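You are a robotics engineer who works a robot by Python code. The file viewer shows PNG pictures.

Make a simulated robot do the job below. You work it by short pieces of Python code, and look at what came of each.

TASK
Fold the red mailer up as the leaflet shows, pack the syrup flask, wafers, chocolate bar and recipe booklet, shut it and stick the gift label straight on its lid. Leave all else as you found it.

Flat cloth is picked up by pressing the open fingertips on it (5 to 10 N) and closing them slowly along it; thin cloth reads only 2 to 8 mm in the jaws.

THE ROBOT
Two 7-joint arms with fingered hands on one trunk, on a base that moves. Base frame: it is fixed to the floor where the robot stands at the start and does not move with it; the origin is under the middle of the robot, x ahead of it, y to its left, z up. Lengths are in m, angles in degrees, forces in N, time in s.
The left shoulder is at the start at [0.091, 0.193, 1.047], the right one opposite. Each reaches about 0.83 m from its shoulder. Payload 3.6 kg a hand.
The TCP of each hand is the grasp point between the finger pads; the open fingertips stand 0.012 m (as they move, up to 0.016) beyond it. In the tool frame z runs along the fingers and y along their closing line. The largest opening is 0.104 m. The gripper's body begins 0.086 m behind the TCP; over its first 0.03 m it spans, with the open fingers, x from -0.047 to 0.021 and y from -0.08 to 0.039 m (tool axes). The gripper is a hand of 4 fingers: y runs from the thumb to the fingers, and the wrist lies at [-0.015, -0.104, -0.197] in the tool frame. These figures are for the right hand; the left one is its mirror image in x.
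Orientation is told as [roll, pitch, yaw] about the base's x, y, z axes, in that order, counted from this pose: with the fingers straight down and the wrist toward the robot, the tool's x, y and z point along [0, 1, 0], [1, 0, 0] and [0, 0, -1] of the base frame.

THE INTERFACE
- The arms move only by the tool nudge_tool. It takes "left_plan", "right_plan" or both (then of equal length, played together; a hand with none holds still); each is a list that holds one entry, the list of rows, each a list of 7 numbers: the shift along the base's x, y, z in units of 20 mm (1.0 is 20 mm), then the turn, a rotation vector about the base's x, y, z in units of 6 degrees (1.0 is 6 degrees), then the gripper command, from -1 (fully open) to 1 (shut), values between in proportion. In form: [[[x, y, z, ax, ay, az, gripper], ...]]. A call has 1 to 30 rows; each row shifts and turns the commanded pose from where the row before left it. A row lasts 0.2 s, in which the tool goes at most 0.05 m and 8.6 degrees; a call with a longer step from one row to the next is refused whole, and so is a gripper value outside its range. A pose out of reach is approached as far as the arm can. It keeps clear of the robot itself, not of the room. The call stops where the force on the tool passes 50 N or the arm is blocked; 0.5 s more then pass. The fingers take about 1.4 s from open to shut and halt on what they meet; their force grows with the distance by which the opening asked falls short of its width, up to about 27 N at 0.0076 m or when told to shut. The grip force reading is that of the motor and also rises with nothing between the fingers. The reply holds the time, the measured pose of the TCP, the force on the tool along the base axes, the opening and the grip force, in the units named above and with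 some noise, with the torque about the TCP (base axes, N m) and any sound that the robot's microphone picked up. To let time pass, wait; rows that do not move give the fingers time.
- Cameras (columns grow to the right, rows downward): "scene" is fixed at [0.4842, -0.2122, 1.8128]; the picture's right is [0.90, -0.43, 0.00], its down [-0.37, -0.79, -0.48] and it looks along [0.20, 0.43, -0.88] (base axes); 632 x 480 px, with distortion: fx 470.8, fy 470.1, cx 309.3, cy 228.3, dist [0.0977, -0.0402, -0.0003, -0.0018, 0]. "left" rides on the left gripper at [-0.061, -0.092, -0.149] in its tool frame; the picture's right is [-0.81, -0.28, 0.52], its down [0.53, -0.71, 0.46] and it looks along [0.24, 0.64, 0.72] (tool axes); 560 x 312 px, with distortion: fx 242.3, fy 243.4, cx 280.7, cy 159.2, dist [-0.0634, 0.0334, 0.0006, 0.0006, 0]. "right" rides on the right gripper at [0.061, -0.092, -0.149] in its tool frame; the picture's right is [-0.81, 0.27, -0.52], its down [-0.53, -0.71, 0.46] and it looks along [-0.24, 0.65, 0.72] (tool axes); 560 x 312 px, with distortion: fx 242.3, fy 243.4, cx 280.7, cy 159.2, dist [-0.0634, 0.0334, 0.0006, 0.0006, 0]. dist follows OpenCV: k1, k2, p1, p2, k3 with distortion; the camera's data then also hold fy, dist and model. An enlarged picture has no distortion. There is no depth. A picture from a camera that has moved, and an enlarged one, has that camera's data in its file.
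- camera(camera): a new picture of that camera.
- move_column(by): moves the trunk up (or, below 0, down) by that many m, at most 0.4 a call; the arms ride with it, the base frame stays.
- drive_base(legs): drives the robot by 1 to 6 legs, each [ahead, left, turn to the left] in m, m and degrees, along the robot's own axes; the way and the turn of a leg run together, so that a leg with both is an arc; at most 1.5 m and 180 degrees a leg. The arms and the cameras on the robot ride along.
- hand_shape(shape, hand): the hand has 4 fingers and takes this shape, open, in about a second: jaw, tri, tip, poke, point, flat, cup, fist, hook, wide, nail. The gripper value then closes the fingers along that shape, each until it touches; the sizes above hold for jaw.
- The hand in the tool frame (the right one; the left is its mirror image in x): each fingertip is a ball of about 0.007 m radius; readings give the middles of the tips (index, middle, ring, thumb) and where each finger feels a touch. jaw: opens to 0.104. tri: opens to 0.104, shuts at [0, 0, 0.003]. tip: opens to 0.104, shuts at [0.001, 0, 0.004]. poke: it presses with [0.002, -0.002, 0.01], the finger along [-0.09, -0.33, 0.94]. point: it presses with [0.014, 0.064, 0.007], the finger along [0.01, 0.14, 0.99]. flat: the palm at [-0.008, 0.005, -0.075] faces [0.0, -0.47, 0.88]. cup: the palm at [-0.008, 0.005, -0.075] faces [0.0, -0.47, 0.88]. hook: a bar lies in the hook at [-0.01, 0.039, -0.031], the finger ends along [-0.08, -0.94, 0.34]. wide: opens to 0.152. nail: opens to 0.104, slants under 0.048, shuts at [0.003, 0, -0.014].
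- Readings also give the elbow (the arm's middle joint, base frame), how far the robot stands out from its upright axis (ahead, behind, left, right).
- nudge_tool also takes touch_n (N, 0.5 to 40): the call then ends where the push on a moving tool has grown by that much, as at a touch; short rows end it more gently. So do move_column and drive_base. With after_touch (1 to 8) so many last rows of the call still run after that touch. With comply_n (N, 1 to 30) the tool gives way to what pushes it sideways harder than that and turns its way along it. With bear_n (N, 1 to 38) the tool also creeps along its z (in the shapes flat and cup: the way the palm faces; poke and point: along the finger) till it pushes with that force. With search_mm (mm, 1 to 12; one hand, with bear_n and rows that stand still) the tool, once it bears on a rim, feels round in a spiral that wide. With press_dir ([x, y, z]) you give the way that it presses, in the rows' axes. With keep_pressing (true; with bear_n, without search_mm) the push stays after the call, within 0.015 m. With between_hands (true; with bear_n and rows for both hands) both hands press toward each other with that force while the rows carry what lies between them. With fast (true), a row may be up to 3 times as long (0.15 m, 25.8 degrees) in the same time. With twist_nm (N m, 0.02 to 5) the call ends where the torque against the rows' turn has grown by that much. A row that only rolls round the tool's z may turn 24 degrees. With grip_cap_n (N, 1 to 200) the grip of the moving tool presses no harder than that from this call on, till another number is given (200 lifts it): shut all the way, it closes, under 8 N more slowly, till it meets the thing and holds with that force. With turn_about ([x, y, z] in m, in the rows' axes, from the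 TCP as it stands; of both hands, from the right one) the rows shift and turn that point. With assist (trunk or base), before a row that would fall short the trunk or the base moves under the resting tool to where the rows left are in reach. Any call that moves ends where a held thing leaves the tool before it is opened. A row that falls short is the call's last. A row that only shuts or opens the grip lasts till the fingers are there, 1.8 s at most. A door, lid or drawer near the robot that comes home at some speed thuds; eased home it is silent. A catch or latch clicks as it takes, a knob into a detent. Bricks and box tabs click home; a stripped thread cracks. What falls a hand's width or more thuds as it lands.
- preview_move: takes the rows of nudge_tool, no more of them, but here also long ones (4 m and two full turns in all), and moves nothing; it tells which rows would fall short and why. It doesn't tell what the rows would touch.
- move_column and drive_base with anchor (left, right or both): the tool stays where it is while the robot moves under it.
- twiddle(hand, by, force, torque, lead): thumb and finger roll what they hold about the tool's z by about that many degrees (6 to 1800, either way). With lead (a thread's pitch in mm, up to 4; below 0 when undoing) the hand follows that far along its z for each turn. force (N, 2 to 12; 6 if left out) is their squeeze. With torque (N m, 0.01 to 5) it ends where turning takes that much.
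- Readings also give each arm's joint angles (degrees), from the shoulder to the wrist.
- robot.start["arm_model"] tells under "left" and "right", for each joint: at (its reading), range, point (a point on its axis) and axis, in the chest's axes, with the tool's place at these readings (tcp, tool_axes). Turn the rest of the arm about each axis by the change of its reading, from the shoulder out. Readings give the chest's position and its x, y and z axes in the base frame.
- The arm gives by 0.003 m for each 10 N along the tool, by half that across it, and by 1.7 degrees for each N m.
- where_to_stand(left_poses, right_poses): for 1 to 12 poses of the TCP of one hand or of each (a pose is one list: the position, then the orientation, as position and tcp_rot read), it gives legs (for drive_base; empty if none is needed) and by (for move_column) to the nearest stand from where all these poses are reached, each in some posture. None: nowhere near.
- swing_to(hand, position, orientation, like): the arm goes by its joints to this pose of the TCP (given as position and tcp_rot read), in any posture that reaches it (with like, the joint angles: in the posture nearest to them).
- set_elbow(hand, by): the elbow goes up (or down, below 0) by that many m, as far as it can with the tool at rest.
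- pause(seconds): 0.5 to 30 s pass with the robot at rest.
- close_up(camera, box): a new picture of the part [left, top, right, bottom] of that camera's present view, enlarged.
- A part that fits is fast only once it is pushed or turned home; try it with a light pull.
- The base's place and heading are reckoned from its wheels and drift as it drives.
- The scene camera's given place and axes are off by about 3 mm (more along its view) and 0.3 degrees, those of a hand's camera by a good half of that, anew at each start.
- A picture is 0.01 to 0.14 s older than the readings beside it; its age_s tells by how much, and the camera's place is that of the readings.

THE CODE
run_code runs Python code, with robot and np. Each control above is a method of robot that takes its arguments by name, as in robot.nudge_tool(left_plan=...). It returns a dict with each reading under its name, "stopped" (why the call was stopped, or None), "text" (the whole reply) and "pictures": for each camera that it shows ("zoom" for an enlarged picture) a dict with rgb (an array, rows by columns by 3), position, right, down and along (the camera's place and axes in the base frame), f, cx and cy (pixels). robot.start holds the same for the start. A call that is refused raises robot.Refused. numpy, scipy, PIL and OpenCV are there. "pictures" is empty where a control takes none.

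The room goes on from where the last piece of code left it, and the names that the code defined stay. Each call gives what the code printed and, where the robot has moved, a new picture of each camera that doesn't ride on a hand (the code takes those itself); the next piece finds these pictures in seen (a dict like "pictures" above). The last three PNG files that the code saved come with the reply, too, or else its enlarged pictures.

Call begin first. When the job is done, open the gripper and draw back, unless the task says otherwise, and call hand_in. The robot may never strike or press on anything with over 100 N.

Request:
begin()

```text
The code runs in /workdir/runs/start0.
time: 0.0
left_position: [0.4757, 0.2161, 1.0047]
left_tcp_rot: [0.0, 0.0, 0.0]
left_wrist_force: [0.4, -0.1, -0.3]
left_torque: [0.0, -0.01, 0.02]
left_grip_width: 0.1035
left_gripper_force: 0.1
left_shape: jaw
left_fingertips: [[-0.0066, 0.0584, 0.0021], [0.0116, 0.0592, 0.0044], [0.0279, 0.0602, -0.0001], [-0.0003, -0.0588, 0.0021]]
left_joint angles: [106.5, 51.5, -31.0, 126.7, 68.8, -115.2, 53.2]
left_elbow: [0.2937, 0.4266, 1.004]
right_position: [0.5427, -0.1588, 1.0938]
right_tcp_rot: [0.0, 0.1, 0.0]
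right_wrist_force: [0.0, -0.3, 0.1]
right_torque: [-0.01, 0.01, -0.02]
right_grip_width: 0.1033
right_gripper_force: 0.1
right_shape: jaw
right_fingertips: [[0.0066, 0.0581, 0.0035], [-0.0113, 0.0597, 0.0037], [-0.0283, 0.0593, -0.0001], [-0.0002, -0.059, 0.0017]]
right_joint angles: [132.5, 38.2, -51.1, 101.5, -110.5, 112.1, -128.8]
right_elbow: [0.3446, -0.3677, 1.0989]
trunk travel left (down, up): [-0.275, 0.261]
robot x, y, heading: [-0.0003, -0.0019, -0.2]
stands out: [0.619, 0.288, 0.505, 0.446]
chest position: [0.0749, -0.0001, 1.0586]
chest axes: [[0.8142, 0.0, -0.5806], [0.0, 1.0, 0.0], [0.5806, 0.0, 0.8142]]
at 0 s; pictures: scene
```

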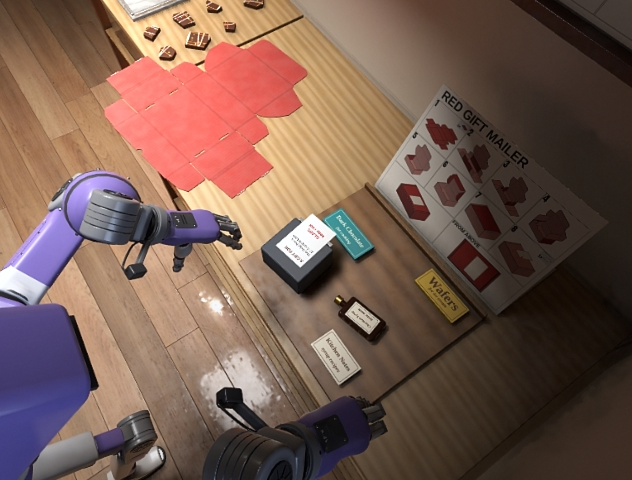

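```python
import os, json
print({k:(v if k not in('pictures',) else None) for k,v in robot.start.items() if k!='text'})
p=robot.start['pictures']['scene']
print({k:v for k,v in p.items() if k!='rgb'})
r=robot.close_up(camera='scene',box=[370,75,610,320])
r2=robot.close_up(camera='scene',box=[90,20,330,210])
r3=robot.close_up(camera='scene',box=[230,180,500,400])
print({k:v for k,v in r['pictures']['zoom'].items() if k!='rgb'}, r['pictures']['zoom']['rgb'].shape)
```

```text
{'stopped': None, 'time': 0.0, 'left_position': [0.4757, 0.2161, 1.0047], 'left_tcp_rot': [0.0, 0.0, 0.0], 'left_wrist_force': [0.4, -0.1, -0.3], 'left_torque': [0.0, -0.01, 0.02], 'left_grip_width': 0.1035, 'left_gripper_force': 0.1, 'left_shape': 'jaw', 'left_fingertips': [[-0.0066, 0.0584, 0.0021], [0.0116, 0.0592, 0.0044], [0.0279, 0.0602, -0.0001], [-0.0003, -0.0588, 0.0021]], 'left_joint angles': [106.5, 51.5, -31.0, 126.7, 68.8, -115.2, 53.2], 'left_elbow': [0.2937, 0.4266, 1.004], 'right_position': [0.5427, -0.1588, 1.0938], 'right_tcp_rot': [0.0, 0.1, 0.0], 'right_wrist_force': [0.0, -0.3, 0.1], 'right_torque': [-0.01, 0.01, -0.02], 'right_grip_width': 0.1033, 'right_gripper_force': 0.1, 'right_shape': 'jaw', 'right_fingertips': [[0.0066, 0.0581, 0.0035], [-0.0113, 0.0597, 0.0037], [-0.0283, 0.0593, -0.0001], [-0.0002, -0.059, 0.0017]], 'right_joint angles': [132.5, 38.2, -51.1, 101.5, -110.5, 112.1, -128.8], 'right_elbow': [0.3446, -0.3677, 1.0989], 'trunk travel left (down, up)': [-0.275, 0.261], 'robot x, y, heading': [-0.0003, -0.0019, -0.2], 'stands out': [0.619, 0.288, 0.505, 0.446], 'chest position': [0.0749, -0.0001, 1.0586], 'chest axes': [[0.8142, 0.0, -0.5806], [0.0, 1.0, 0.0], [0.5806, 0.0, 0.8142]], 'pictures': None, 'arm_model': {'left': {'at': [106.5, 51.49, -31.0, 126.73, 68.85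, -115.17, 53.23], 'range': [[-66.0, 170.0], [-23.0, 147.0], [-147.0, 147.0], [2.0, 144.0], [-164.0, 164.0], [-115.0, 115.0], [-172.0, 172.0]], 'point': [[0.02, 0.1246, 0.0], [0.02, 0.1926, 0.0], [0.0759, 0.2659, 0.0166], [0.2104, 0.4274, 0.0825], [0.2045, 0.3733, 0.1624], [0.157, 0.2313, 0.2886], [0.2095, 0.2313, 0.2721]], 'axis': [[0.0, -1.0, 0.0], [-0.2841, 0.0, 0.9588], [-0.5969, -0.7825, -0.1769], [0.7895, -0.5337, -0.3032], [0.2424, 0.725, -0.6447], [-0.241, -0.5987, -0.7638], [-0.9536, -0.0001, 0.301]], 'slides': [False, False, False, False, False, False, False], 'tcp': [0.3566, 0.2163, 0.1886], 'tool_axes': [[-0.0001, 1.0, -0.0001], [0.8143, 0.0001, 0.5805], [0.5805, 0.0, -0.8143]]}, 'right': {'at': [132.55, 38.22, -51.1, 101.52, -110.48, 112.06, -128.78], 'range': [[-66.0, 170.0], [-23.0, 147.0], [-147.0, 147.0], [2.0, 144.0], [-164.0, 164.0], [-115.0, 115.0], [-172.0, 172.0]], 'point': [[0.02, -0.1246, 0.0], [0.02, -0.1926, 0.0], [0.0742, -0.2505, 0.0497], [0.1985, -0.3678, 0.1887], [0.1977, -0.3153, 0.2699], [0.1617, -0.1738, 0.4004], [0.2141, -0.1738, 0.3839]], 'axis': [[0.0, -1.0, 0.0], [0.6762, 0.0, -0.7367], [0.5788, -0.6187, 0.5312], [-0.8125, -0.4933, 0.3107], [-0.184, 0.7227, 0.6662], [-0.2339, 0.6261, -0.7438], [0.9539, -0.0001, -0.3001]], 'slides': [False, False, False, False, False, False, False], 'tcp': [0.3613, -0.1588, 0.3006], 'tool_axes': [[0.0, 1.0, -0.0003], [0.8138, 0.0001, 0.5812], [0.5812, -0.0003, -0.8138]]}}}
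{'position': array([ 0.4842, -0.2122,  1.8128]), 'right': array([ 0.9047, -0.4261,  0.    ]), 'down': array([-0.374 , -0.7939, -0.4794]), 'along': array([ 0.2043,  0.4337, -0.8776]), 'f': 470.8, 'cx': 309.3, 'cy': 228.3, 'fy': 470.1, 'dist': array([ 0.0977, -0.0402, -0.0003, -0.0018,  0.    ]), 'model': 'radial', 'age_s': 0.105}
{'position': array([ 0.4842, -0.2122,  1.8128]), 'right': array([ 0.9047, -0.4261,  0.    ]), 'down': array([-0.374 , -0.7939, -0.4794]), 'along': array([ 0.2043,  0.4337, -0.8776]), 'f': 926.6, 'cx': -9.9, 'cy': 298.7, 'age_s': 0.105} (479, 632, 3)
at 0 s; pictures: 002_zoom.png, 003_zoom.png, 004_zoom.png
```

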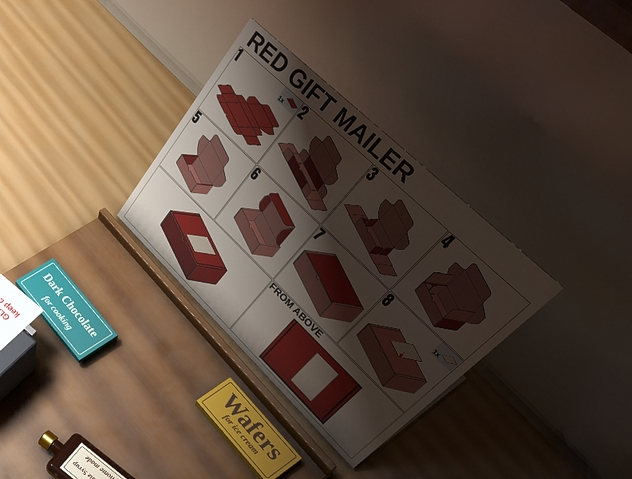

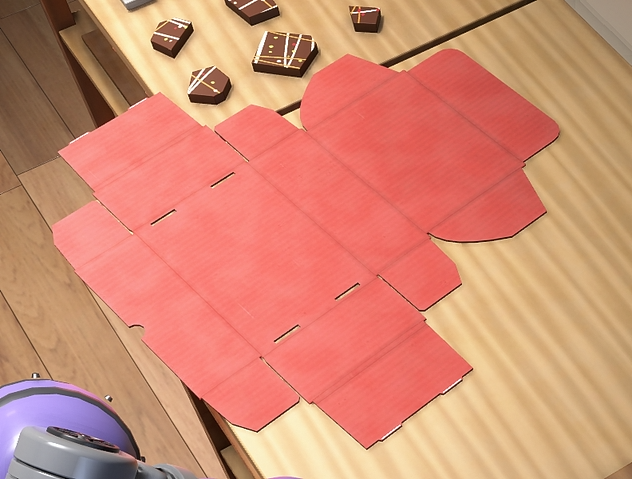

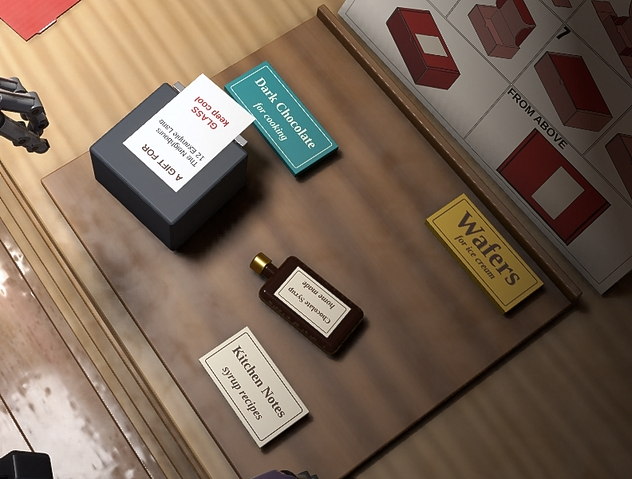

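```python
import cv2
from PIL import Image
def ray(p,u,v):
    if 'dist' in p and p['dist'] is not None and np.any(np.array(p['dist'])!=0):
        K=np.array([[p['f'],0,p['cx']],[0,p.get('fy',p['f']),p['cy']],[0,0,1.]])
        x,y=cv2.undistortPointsIter(np.array([[[u,v]]],float),K,np.array(p['dist'],float),None,None,(3,50,1e-9))[0,0]
    else:
        x=(u-p['cx'])/p['f']; y=(v-p['cy'])/p.get('fy',p['f'])
    d=np.array(p['along'])+x*np.array(p['right'])+y*np.array(p['down'])
    return np.array(p['position'],float),d/np.linalg.norm(d)
def onz(p,u,v,z):
    o,d=ray(p,u,v); return o+d*(z-o[2])/d[2]
def proj(p,P):
    P=np.asarray(P,float); q=P-np.array(p['position'])
    x=q@np.array(p['right']); y=q@np.array(p['down']); z=q@np.array(p['along'])
    x=x/z;y=y/z
    if 'dist' in p and p['dist'] is not None:
        k1,k2,p1,p2,k3=p['dist']; r2=x*x+y*y; c=1+k1*r2+k2*r2*r2+k3*r2**3
        x,y=x*c+2*p1*x*y+p2*(r2+2*x*x), y*c+p1*(r2+2*y*y)+2*p2*x*y
    return np.stack([p['cx']+p['f']*x,p['cy']+p.get('fy',p['f'])*y],-1)
def save(a,n): Image.fromarray(np.clip(a,0,255).astype(np.uint8)).save(n)
def zoom(box,cam='scene'):
    return robot.close_up(camera=cam,box=[int(b) for b in box])['pictures']['zoom']
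S0=robot.start['pictures']['scene']
# mosaic on a homography
src=np.float32([[446,85],[601,216],[498,315],[377,184]])
W,H=1800,1300
dst=np.float32([[0,0],[W,0],[W,H],[0,H]])
und=np.float32([[ (ray(S0,*s)[1]@S0['right'])/(ray(S0,*s)[1]@S0['along']),(ray(S0,*s)[1]@S0['down'])/(ray(S0,*s)[1]@S0['along'])] for s in src])
Hm=cv2.getPerspectiveTransform(dst,und)
uu,vv=np.meshgrid(np.arange(W),np.arange(H))
q=np.stack([uu,vv,np.ones_like(uu)],-1)@Hm.T; q=q[...,:2]/q[...,2:]
acc=np.zeros((H,W,3));wt=np.zeros((H,W,1))
for x0 in (370,430,490,530):
  for y0 in (75,125,175,225,255):
    z=zoom([x0,y0,x0+100,y0+76])
    mx=(z['cx']+z['f']*q[...,0]).astype(np.float32); my=(z['cy']+z['f']*q[...,1]).astype(np.float32)
    im=cv2.remap(z['rgb'],mx,my,cv2.INTER_CUBIC).astype(float)
    m=((mx>3)&(mx<z['rgb'].shape[1]-4)&(my>3)&(my<z['rgb'].shape[0]-4))[...,None]
    acc+=im*m; wt+=m
im=acc/np.maximum(wt,1)
bg=cv2.GaussianBlur(cv2.dilate(im.max(2),np.ones((151,151))),(0,0),60)
im2=im/bg[...,None]*250
im2=255*(np.clip(im2,0,255)/255)**0.8
save(im2,'leaf.png'); save(im2[130:900,:900],'l1.png'); save(im2[130:900,900:],'l2.png')
```

```text
at 0 s; pictures: leaf.png, l1.png, l2.png
```

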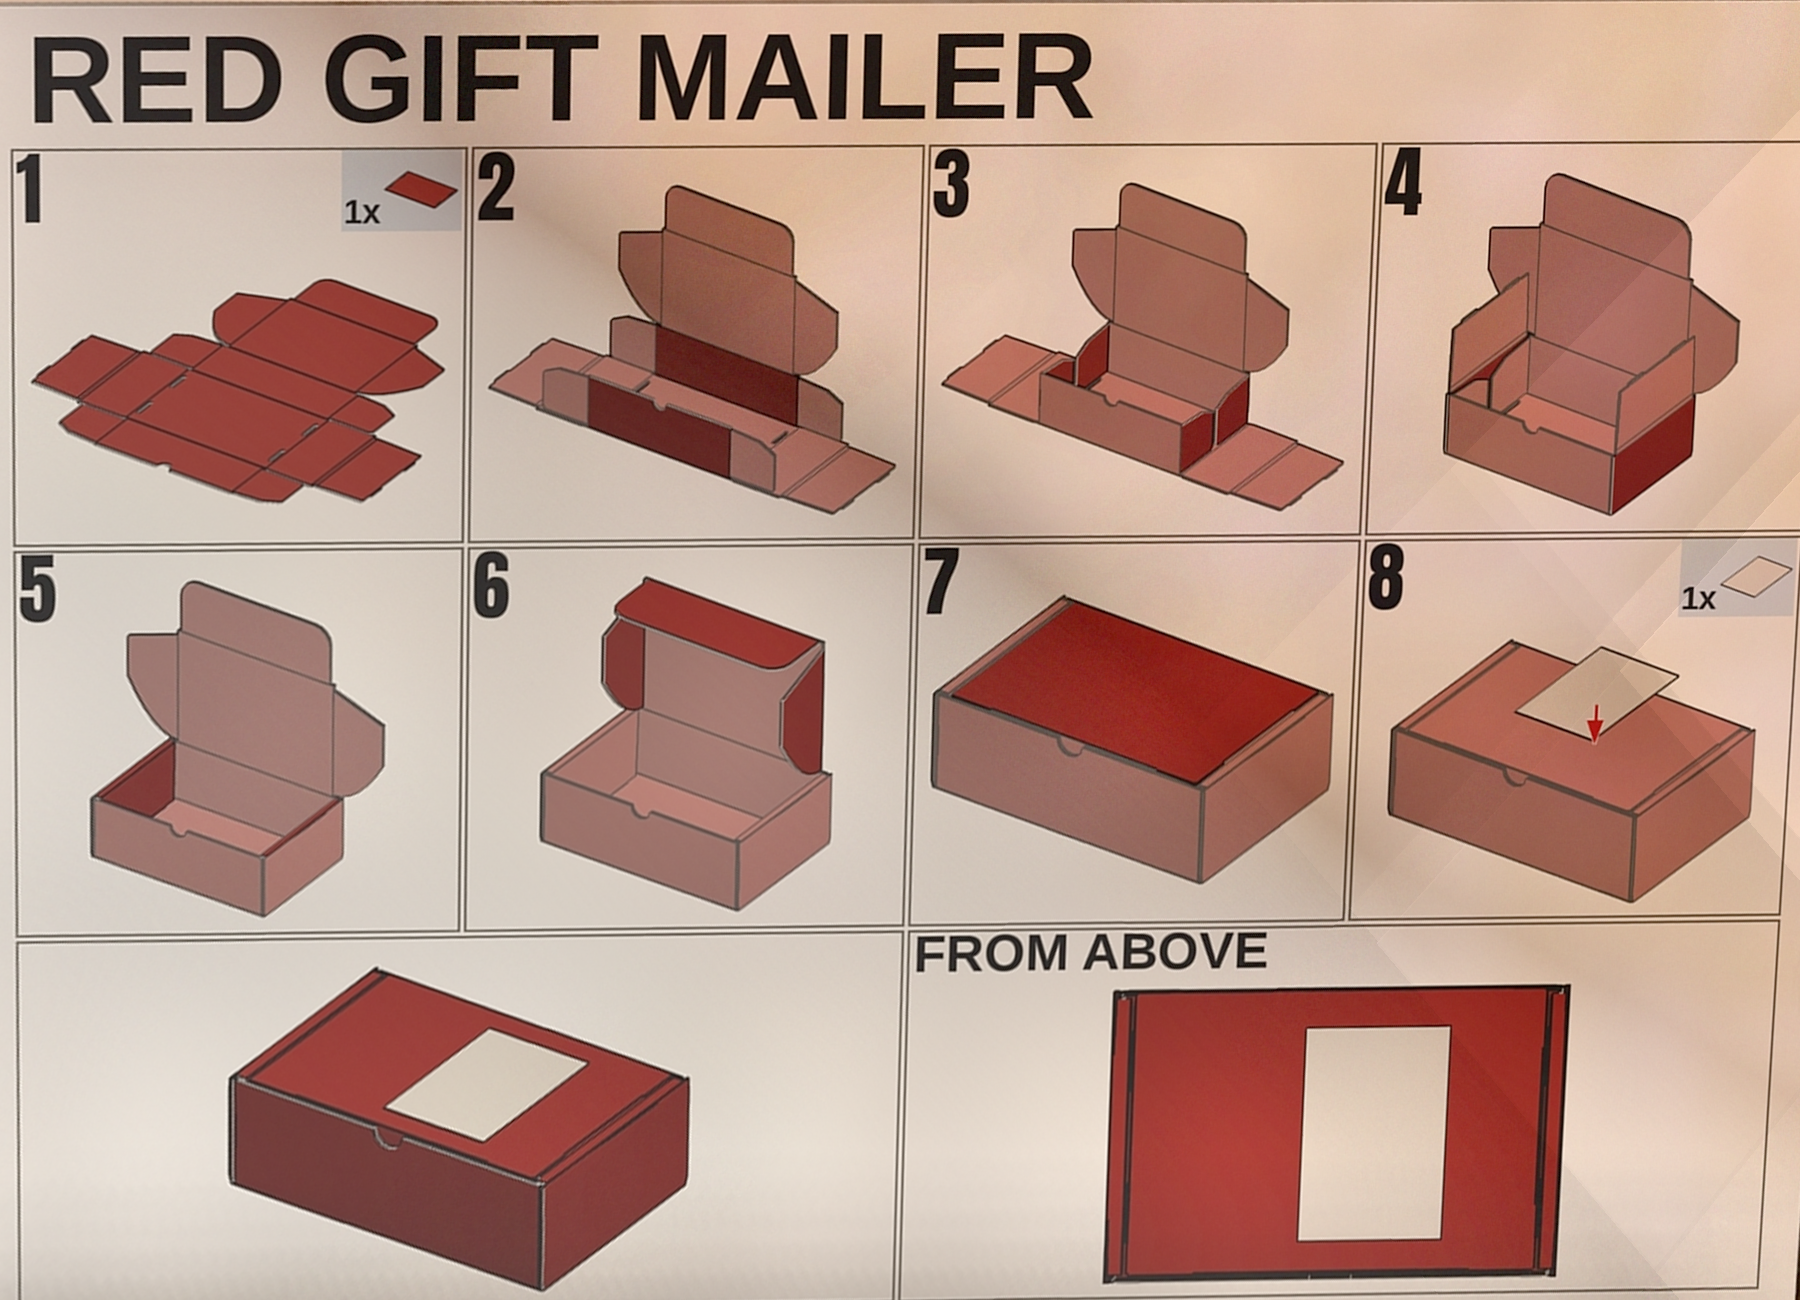

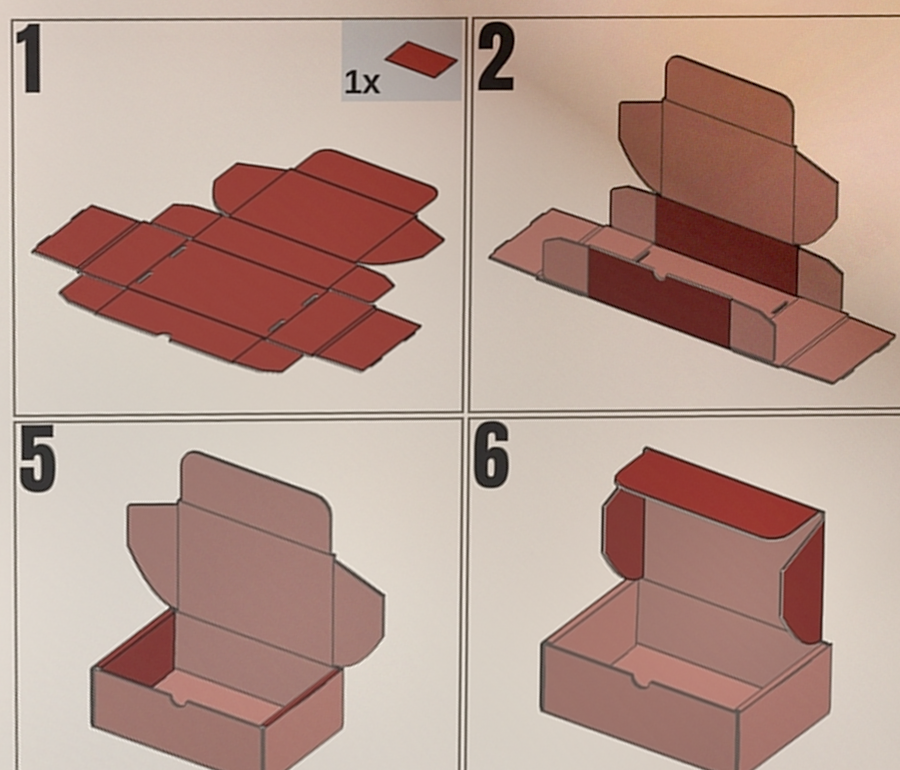

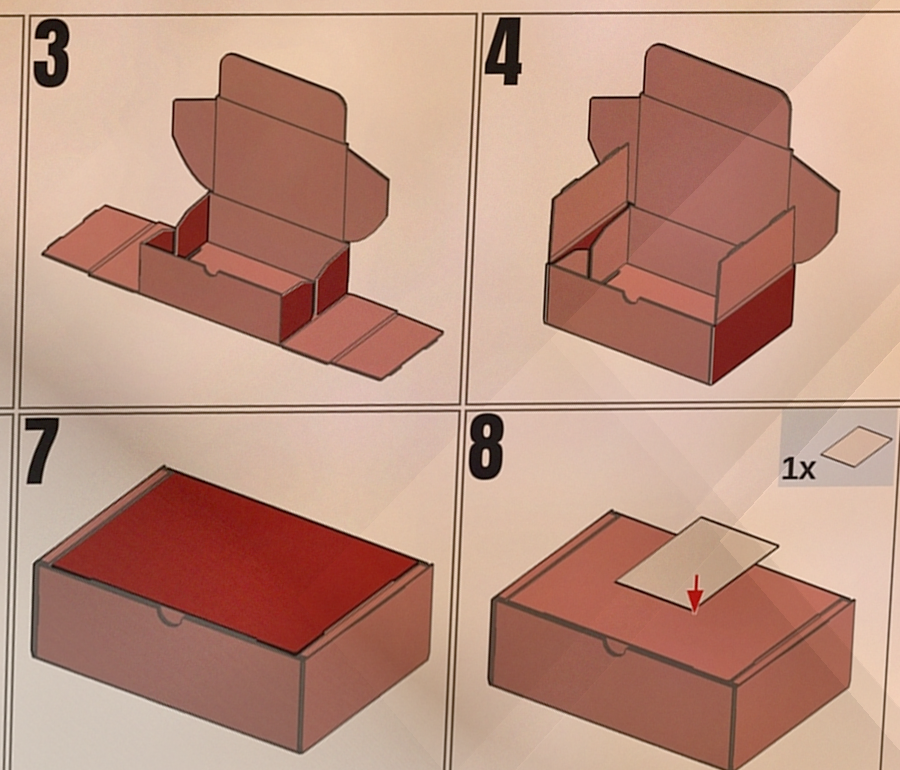

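```python
def cam(c):
    return robot.camera(camera=c)['pictures'][c]
L0=cam('left');R0=cam('right')
save(cv2.resize(L0['rgb'],None,fx=2,fy=2,interpolation=cv2.INTER_CUBIC),'a.png');save(cv2.resize(R0['rgb'],None,fx=2,fy=2,interpolation=cv2.INTER_CUBIC),'b.png')
save(cv2.resize(S0['rgb'],None,fx=2.5,fy=2.5,interpolation=cv2.INTER_CUBIC),'c.png')
print({k:v for k,v in L0.items() if k!='rgb'});print({k:v for k,v in R0.items() if k!='rgb'})
print(robot.start['text'] if 'text' in robot.start else '')
import time
print([m for m in dir(robot) if not m.startswith('_')])
```

```text
{'position': array([0.3823, 0.1559, 1.1555]), 'right': array([-0.2741, -0.8108, -0.5171]), 'down': array([-0.7126,  0.5323, -0.4569]), 'along': array([ 0.6458,  0.2432, -0.7237]), 'f': 242.3, 'cx': 280.7, 'cy': 159.2, 'fy': 243.4, 'dist': array([-0.0634,  0.0334,  0.0006,  0.0006,  0.    ]), 'model': 'radial', 'age_s': 0.093}
{'position': array([ 0.4519, -0.0978,  1.2428]), 'right': array([ 0.2754, -0.8088,  0.5195]), 'down': array([-0.7119, -0.5348, -0.4551]), 'along': array([ 0.646 , -0.2445, -0.7231]), 'f': 242.3, 'cx': 280.7, 'cy': 159.2, 'fy': 243.4, 'dist': array([-0.0634,  0.0334,  0.0006,  0.0006,  0.    ]), 'model': 'radial', 'age_s': 0.072}
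time: 0.0
left_position: [0.4757, 0.2161, 1.0047]
left_tcp_rot: [0.0, 0.0, 0.0]
left_wrist_force: [0.4, -0.1, -0.3]
left_torque: [0.0, -0.01, 0.02]
left_grip_width: 0.1035
left_gripper_force: 0.1
left_shape: jaw
left_fingertips: [[-0.0066, 0.0584, 0.0021], [0.0116, 0.0592, 0.0044], [0.0279, 0.0602, -0.0001], [-0.0003, -0.0588, 0.0021]]
left_joint angles: [106.5, 51.5, -31.0, 126.7, 68.8, -115.2, 53.2]
left_elbow: [0.2937, 0.4266, 1.004]
right_position: [0.5427, -0.1588, 1.0938]
right_tcp_rot: [0.0, 0.1, 0.0]
right_wrist_force: [0.0, -0.3, 0.1]
right_torque: [-0.01, 0.01, -0.02]
right_grip_width: 0.1033
right_gripper_force: 0.1
right_shape: jaw
right_fingertips: [[0.0066, 0.0581, 0.0035], [-0.0113, 0.0597, 0.0037], [-0.0283, 0.0593, -0.0001], [-0.0002, -0.059, 0.0017]]
right_joint angles: [132.5, 38.2, -51.1, 101.5, -110.5, 112.1, -128.8]
right_elbow: [0.3446, -0.3677, 1.0989]
trunk travel left (down, up): [-0.275, 0.261]
robot x, y, heading: [-0.0003, -0.0019, -0.2]
stands out: [0.619, 0.288, 0.505, 0.446]
chest position: [0.0749, -0.0001, 1.0586]
chest axes: [[0.8142, 0.0, -0.5806], [0.0, 1.0, 0.0], [0.5806, 0.0, 0.8142]]
['Refused', 'start']
at 0 s; pictures: a.png, b.png, c.png
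```

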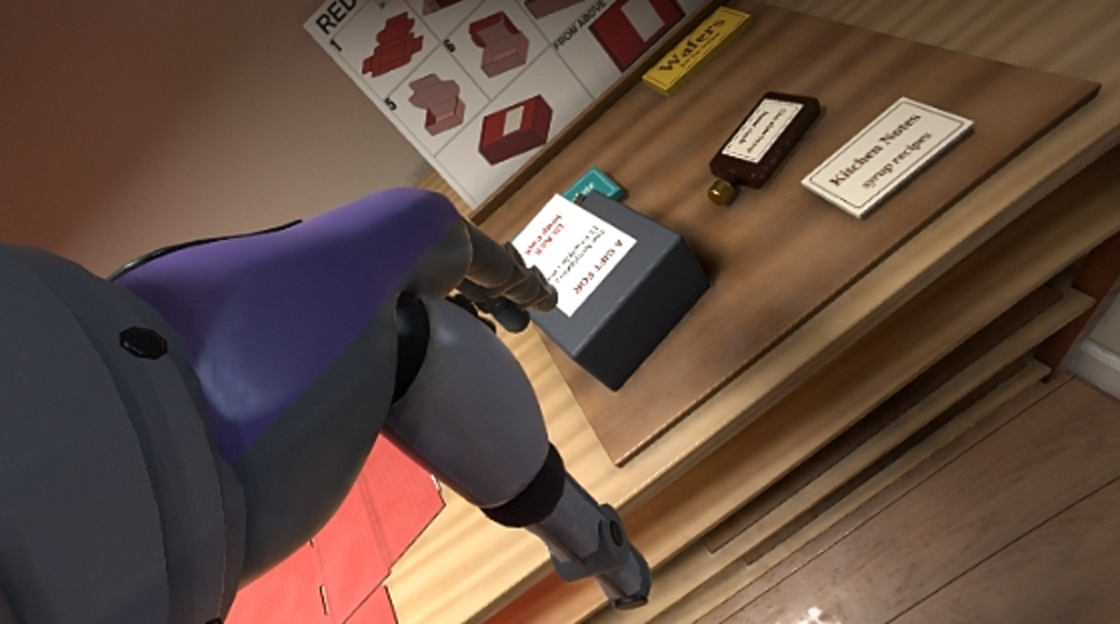

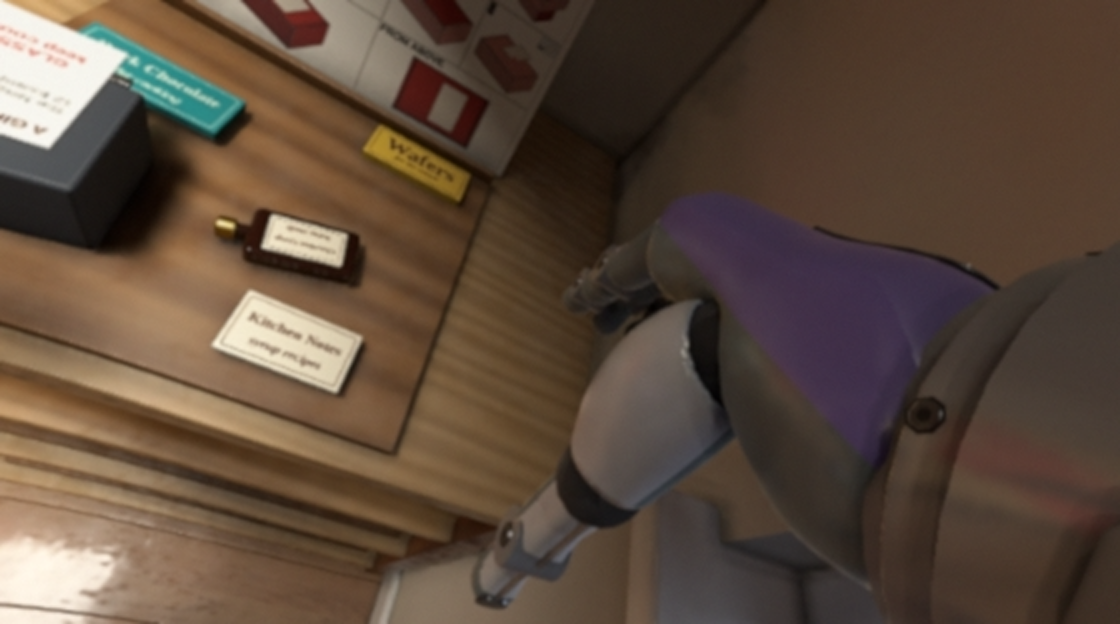

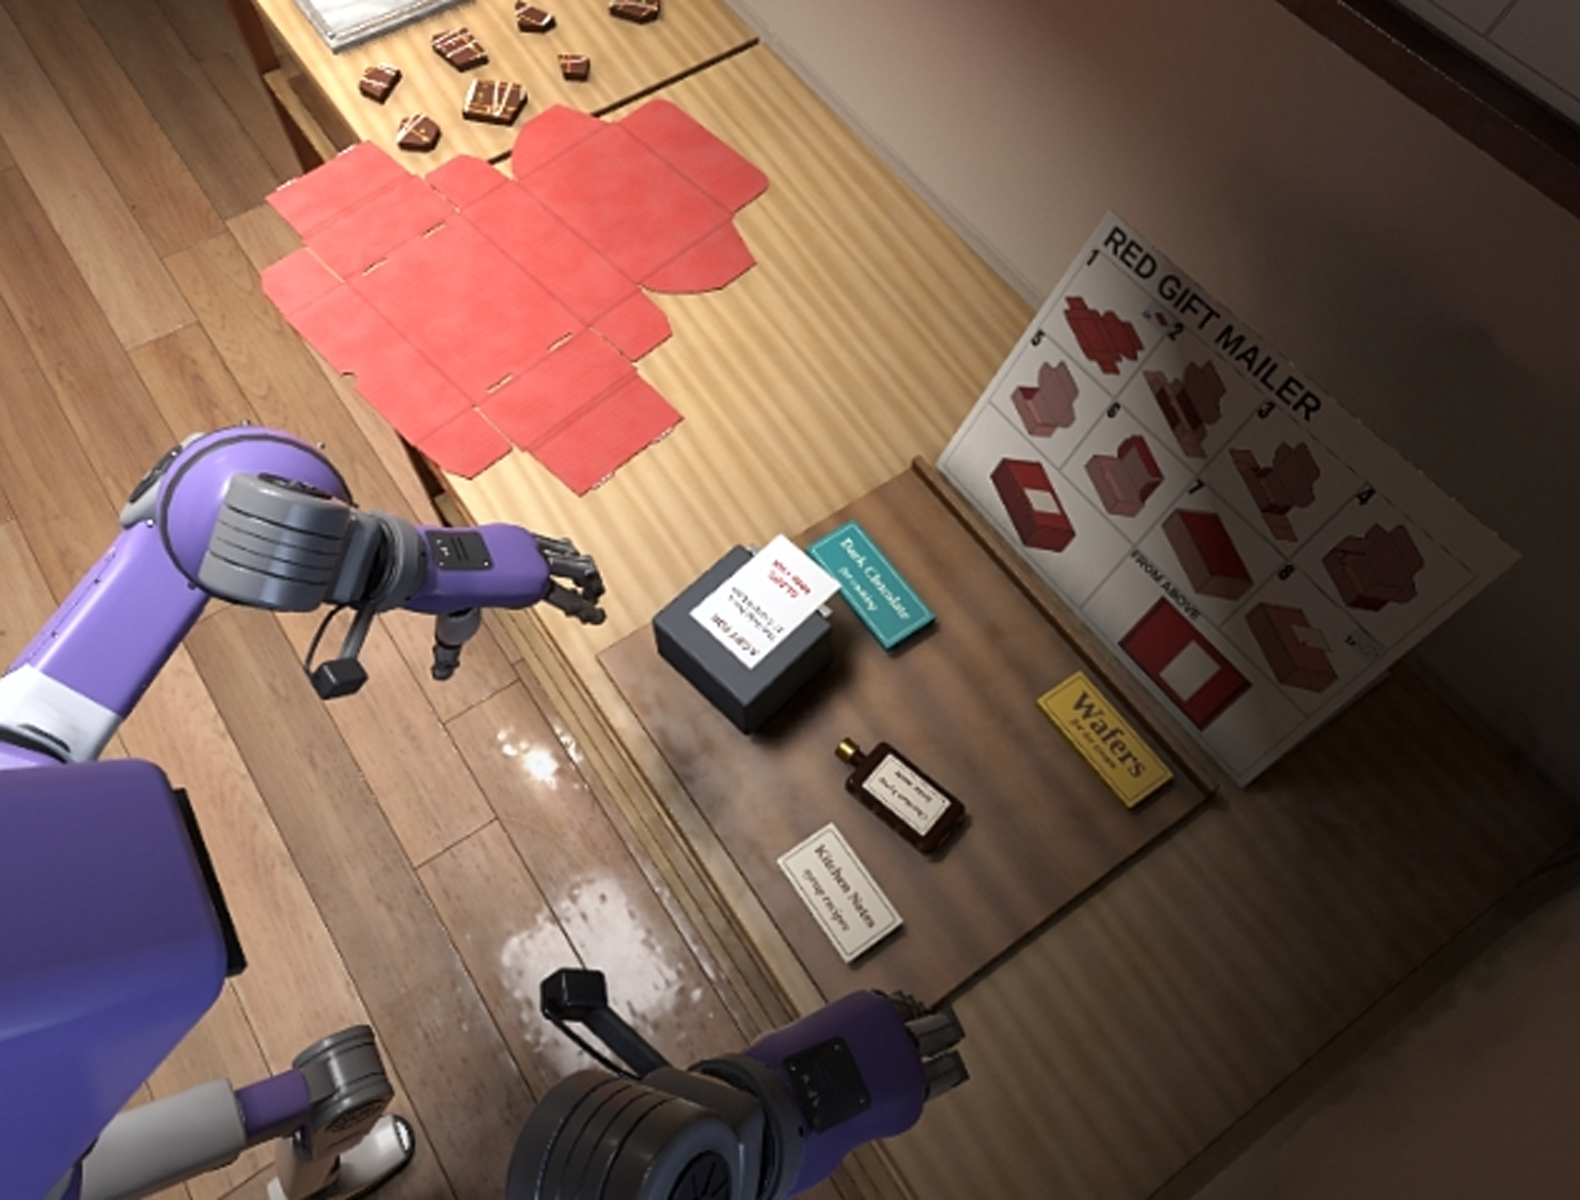

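```python
def tri(obs):
    A=np.zeros((3,3));b=np.zeros(3);rs=[]
    for p,u,v in obs:
        o,d=ray(p,u,v);M=np.eye(3)-np.outer(d,d);A+=M;b+=M@o;rs.append((o,M))
    X=np.linalg.solve(A,b)
    return X,[round(float(np.linalg.norm(M@(X-o))*1000),1) for o,M in rs]
np.set_printoptions(precision=4,suppress=True,linewidth=160)
s=lambda u,v:(S0,(u+.5)/2.5-.5,(v+.5)/2.5-.5)
l=lambda u,v:(L0,(u+.5)/2-.5,(v+.5)/2-.5)
r_=lambda u,v:(R0,(u+.5)/2-.5,(v+.5)/2-.5)
print('board corner',tri([s(598,655),l(617,463)]))
print('book',tri([s(778,861),l(860,216),r_(212,343)]))
print('book',tri([s(832,823),l(803,182),r_(250,291)]))
print('book',tri([s(902,922),l(903,97),r_(363,337)]))
print('book',tri([s(850,963),l(974,121),r_(337,392)]))
print('label',tri([s(753,668),l(636,238),r_(49,148)]))
print('label',tri([s(690,618),l(569,317)]))
print('label',tri([s(840,583),l(558,194),r_(127,53)]))
print('mailer',tri([s(582,495),l(444,503)]))
print('mailer',tri([s(517,445),l(386,583)]))
print('wafer',tri([s(1036,698),l(668,90),r_(364,149)]))
```

```text
board corner (array([0.5312, 0.2703, 0.8154]), [0.0, 0.0])
book (array([0.6001, 0.0234, 0.8263]), [1.1, 0.4, 1.3])
book (array([0.6553, 0.0322, 0.8262]), [1.2, 1.1, 1.7])
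book (array([ 0.6705, -0.0651,  0.8284]), [1.6, 1.7, 1.9])
book (array([ 0.6167, -0.0749,  0.8264]), [0.4, 1.0, 1.2])
label (array([0.6434, 0.1658, 0.8897]), [0.9, 2.5, 2.6])
label (array([0.6134, 0.2356, 0.8919]), [3.1, 3.1])
label (array([0.7478, 0.2056, 0.89  ]), [2.6, 0.9, 2.6])
mailer (array([0.5808, 0.4464, 0.8082]), [0.5, 0.5])
mailer (array([0.5433, 0.5387, 0.7973]), [0.1, 0.1])
wafer (array([0.871 , 0.0549, 0.8278]), [2.3, 0.1, 2.3])
at 0 s; pictures: none, as the robot has not moved
```

```python
def ortho(ps,xr,yr,z,res=0.0005,grid=0.05,name=None):
    # picture: up = +x, left = +y
    xs=np.arange(xr[1],xr[0],-res); ys=np.arange(yr[1],yr[0],-res)
    Y,X=np.meshgrid(ys,xs); P=np.stack([X,Y,np.full_like(X,z)],-1)
    out=np.zeros(X.shape+(3,),np.uint8)
    for p in ps:
        uv=proj(p,P).astype(np.float32)
        im=cv2.remap(p['rgb'],uv[...,0],uv[...,1],cv2.INTER_CUBIC)
        m=(uv[...,0]>2)&(uv[...,0]<p['rgb'].shape[1]-3)&(uv[...,1]>2)&(uv[...,1]<p['rgb'].shape[0]-3)&((P-p['position'])@p['along']>0)
        out[m]=im[m]
    if grid:
        for x in np.arange(np.ceil(xr[0]/grid)*grid,xr[1],grid):
            v=int(round((xr[1]-x)/res)); cv2.putText(out,'%.2f'%x,(2,v-2),0,0.45,(0,0,255),1)
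            for y in np.arange(np.ceil(yr[0]/grid)*grid,yr[1],grid):
                u=int(round((yr[1]-y)/res)); cv2.drawMarker(out,(u,v),(0,0,255),cv2.MARKER_CROSS,7,1)
        for y in np.arange(np.ceil(yr[0]/grid)*grid,yr[1],grid):
            u=int(round((yr[1]-y)/res)); cv2.putText(out,'%.2f'%y,(u-15,12),0,0.45,(0,0,255),1)
    if name: save(out,name)
    return out
zs=[]
for x0 in (95,165,235):
  for y0 in (10,70,130):
    zs.append(zoom([x0,y0,x0+105,y0+80]))
Z0=zs
ortho([S0]+zs,(0.42,1.0),(0.38,1.08),0.808,0.0005,name='a.png')
ortho([S0],(0.35,1.25),(-0.45,1.25),0.806,0.001,0.1,name='b.png');
```

```text
at 0 s; pictures: a.png, b.png
```

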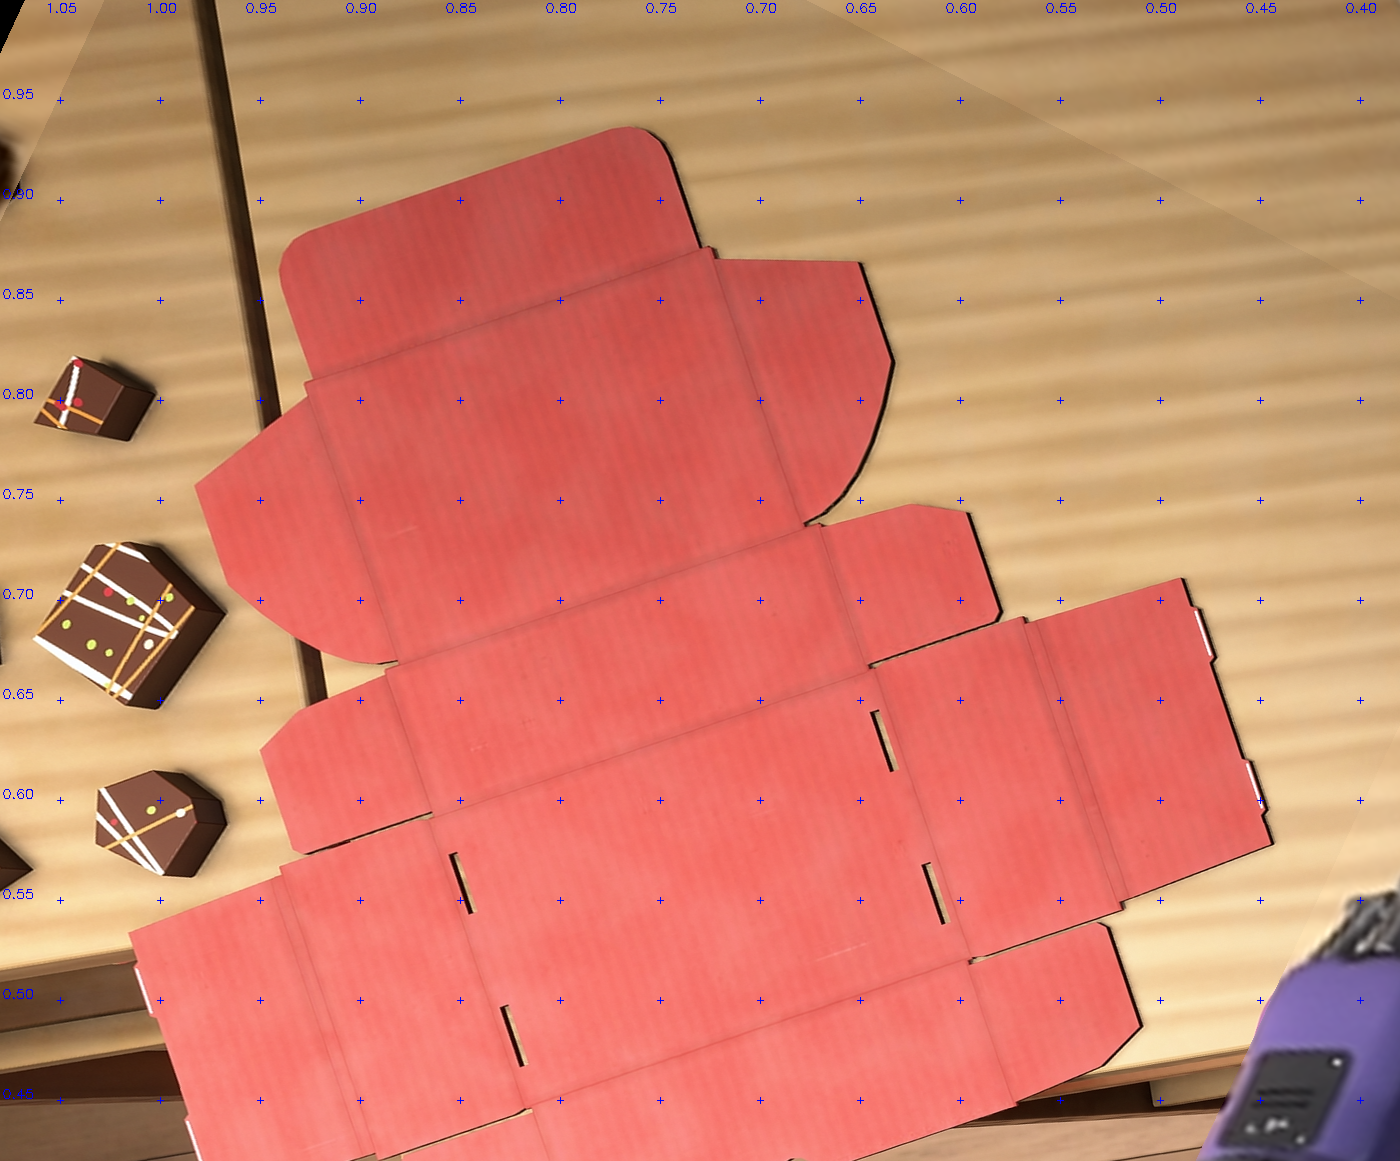

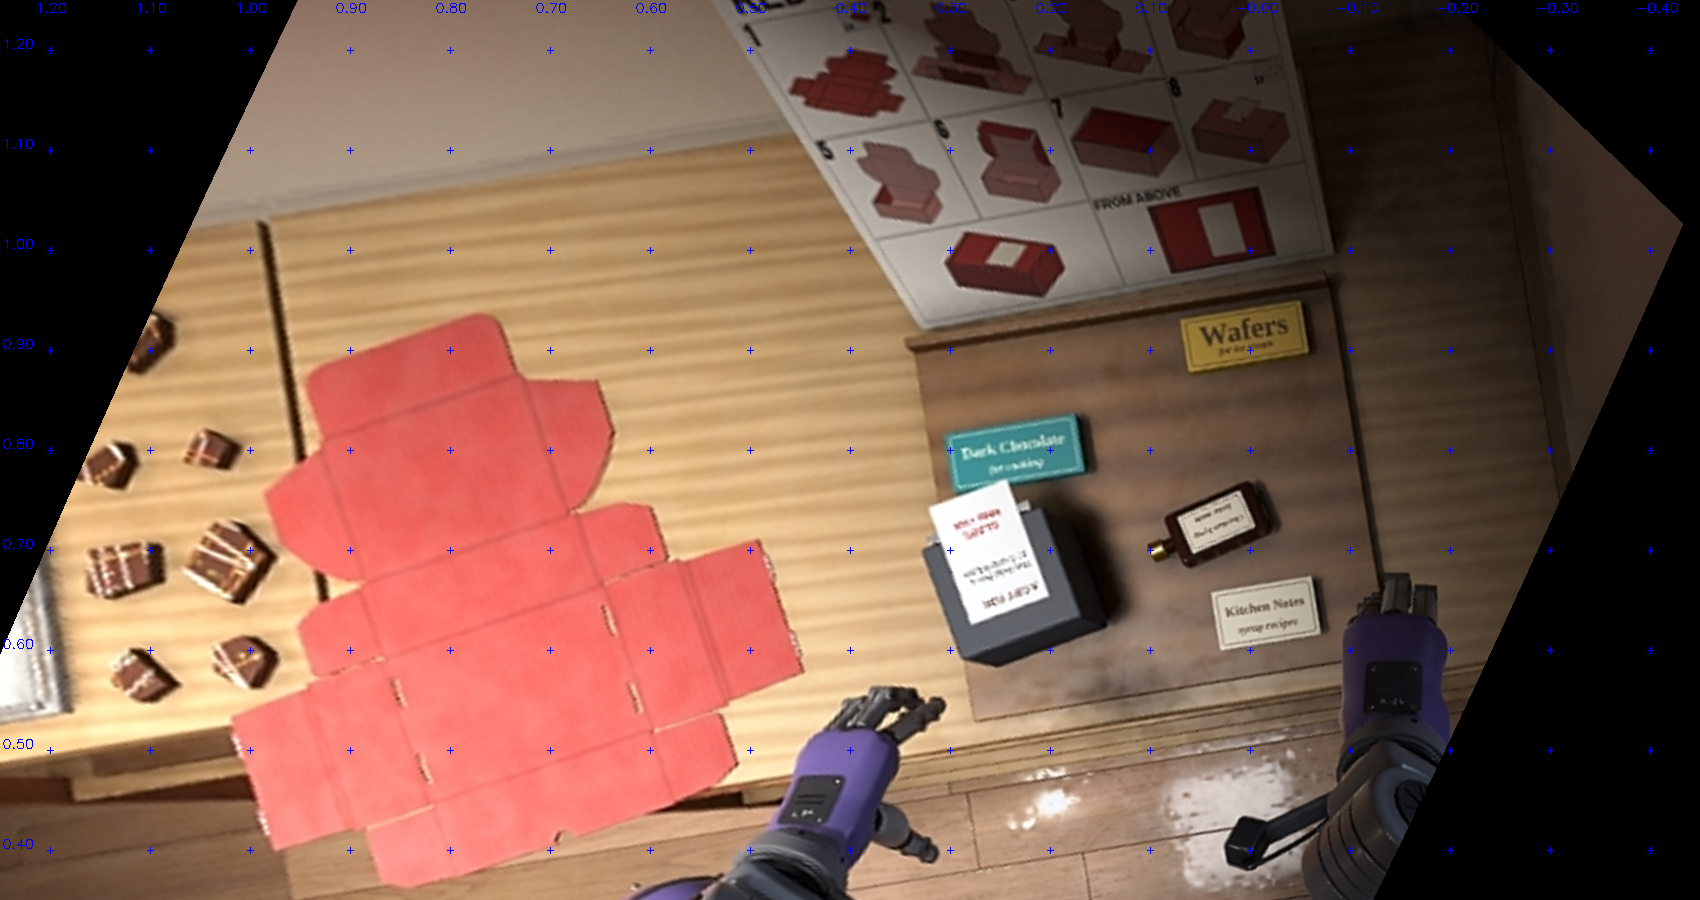

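```python
from scipy.spatial.transform import Rotation as Rot, Slerp
import pickle
RZ0=np.array([[0,1,0],[1,0,0],[0,0,-1.]]).T
def Rof(rpy): return Rot.from_euler('xyz',rpy,degrees=True).as_matrix()@RZ0
def rpyof(R): return Rot.from_matrix(R@RZ0.T).as_euler('xyz',degrees=True)
def rv(axis,deg): 
    a=np.array(axis,float); return Rot.from_rotvec(a/np.linalg.norm(a)*np.radians(deg)).as_matrix()
ST=dict(robot.start); G={'left':-1.,'right':-1.}; LOG=[]
def upd(r):
    for k,v in r.items():
        if k!='pictures': ST[k]=v
    LOG.append({k:v for k,v in r.items() if k not in('pictures',)})
    return r
def pose(h): return np.array(ST[h+'_position'],float),Rof(ST[h+'_tcp_rot'])
def brief(h=None):
    for k in ([h] if h else ['left','right']):
        print(k[0].upper(),'p',ST[k+'_position'],'r',ST[k+'_tcp_rot'],'F',ST[k+'_wrist_force'],'T',ST[k+'_torque'],'w',ST[k+'_grip_width'],'gf',ST[k+'_gripper_force'],'q',ST[k+'_joint angles'])
def shape(h,s):
    r=upd(robot.hand_shape(shape=s,hand=h)); G[h]=-1.; return r
r=upd(robot.move_column(by=0.10)); print(r['text'])
ims=[]
for sname in ['poke','point','nail','flat','hook','tip']:
    r=shape('left',sname); print(sname,r['left_fingertips'],r['left_grip_width'])
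    c=proj(S0,pose('left')[0]+[0,0,0.04])
    z=zoom([c[0]-60,c[1]-45,c[0]+60,c[1]+45]); 
    ims.append(np.vstack([cv2.resize(z['rgb'],(560,420)),cam('left')['rgb']]))
save(np.hstack(ims[:3]),'a.png');save(np.hstack(ims[3:]),'b.png')
```

```text
time: 1.8
left_position: [0.4743, 0.2173, 1.1047]
left_tcp_rot: [0.0, 0.1, 0.0]
left_wrist_force: [0.2, -0.9, 0.1]
left_torque: [0.0, -0.01, -0.01]
left_grip_width: 0.1035
left_gripper_force: 0.1
left_shape: jaw
left_fingertips: [[-0.0066, 0.0584, 0.0021], [0.0116, 0.0592, 0.0044], [0.0279, 0.0602, -0.0001], [-0.0003, -0.0588, 0.0021]]
left_joint angles: [102.5, 49.7, -31.9, 123.0, 67.0, -115.0, 50.9]
left_elbow: [0.2869, 0.4206, 1.0988]
right_position: [0.5429, -0.1598, 1.1929]
right_tcp_rot: [0.0, 0.0, 0.0]
right_wrist_force: [-0.1, 0.0, 0.1]
right_torque: [0.0, -0.01, -0.03]
right_grip_width: 0.1033
right_gripper_force: 0.0
right_shape: jaw
right_fingertips: [[0.0066, 0.0581, 0.0035], [-0.0113, 0.0597, 0.0037], [-0.0283, 0.0593, -0.0001], [-0.0002, -0.059, 0.0017]]
right_joint angles: [132.9, 39.3, -59.1, 97.2, -107.4, 106.3, -129.8]
right_elbow: [0.3188, -0.3699, 1.2112]
trunk travel left (down, up): [-0.375, 0.161]
robot x, y, heading: [-0.0003, -0.0019, -0.2]
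stands out: [0.619, 0.266, 0.499, 0.448]
chest position: [0.06, -0.001, 1.1509]
chest axes: [[0.8644, 0.0, -0.5028], [0.0, 1.0, 0.0], [0.5028, 0.0, 0.8644]]
poke [[-0.0022, 0.0071, 0.0053], [0.0097, -0.0042, -0.0435], [0.025, -0.0074, -0.0521], [-0.0105, -0.0002, -0.0386]] 0.0002
point [[-0.0138, 0.0599, 0.0017], [0.0092, -0.0074, -0.0513], [0.0249, -0.0093, -0.0589], [-0.019, 0.0342, -0.0279]] 0.0002
nail [[-0.0012, 0.0579, 0.0019], [0.0088, -0.0048, -0.048], [0.0258, -0.008, -0.0572], [-0.0024, -0.0565, 0.0025]] 0.0904
flat [[-0.0111, 0.0956, -0.0229], [0.0125, 0.1046, -0.017], [0.0328, 0.0923, -0.0196], [-0.0473, 0.0521, -0.0441]] 0.0
hook [[-0.0085, 0.0351, -0.0154], [0.0093, 0.039, -0.0093], [0.027, 0.035, -0.0135], [-0.047, 0.0493, -0.0428]] 0.04
tip [[0.0004, 0.0574, 0.0021], [0.0088, -0.0036, -0.0449], [0.0257, -0.0066, -0.0503], [-0.006, -0.0561, 0.003]] 0.099
at 10 s; pictures: scene, a.png, b.png
```

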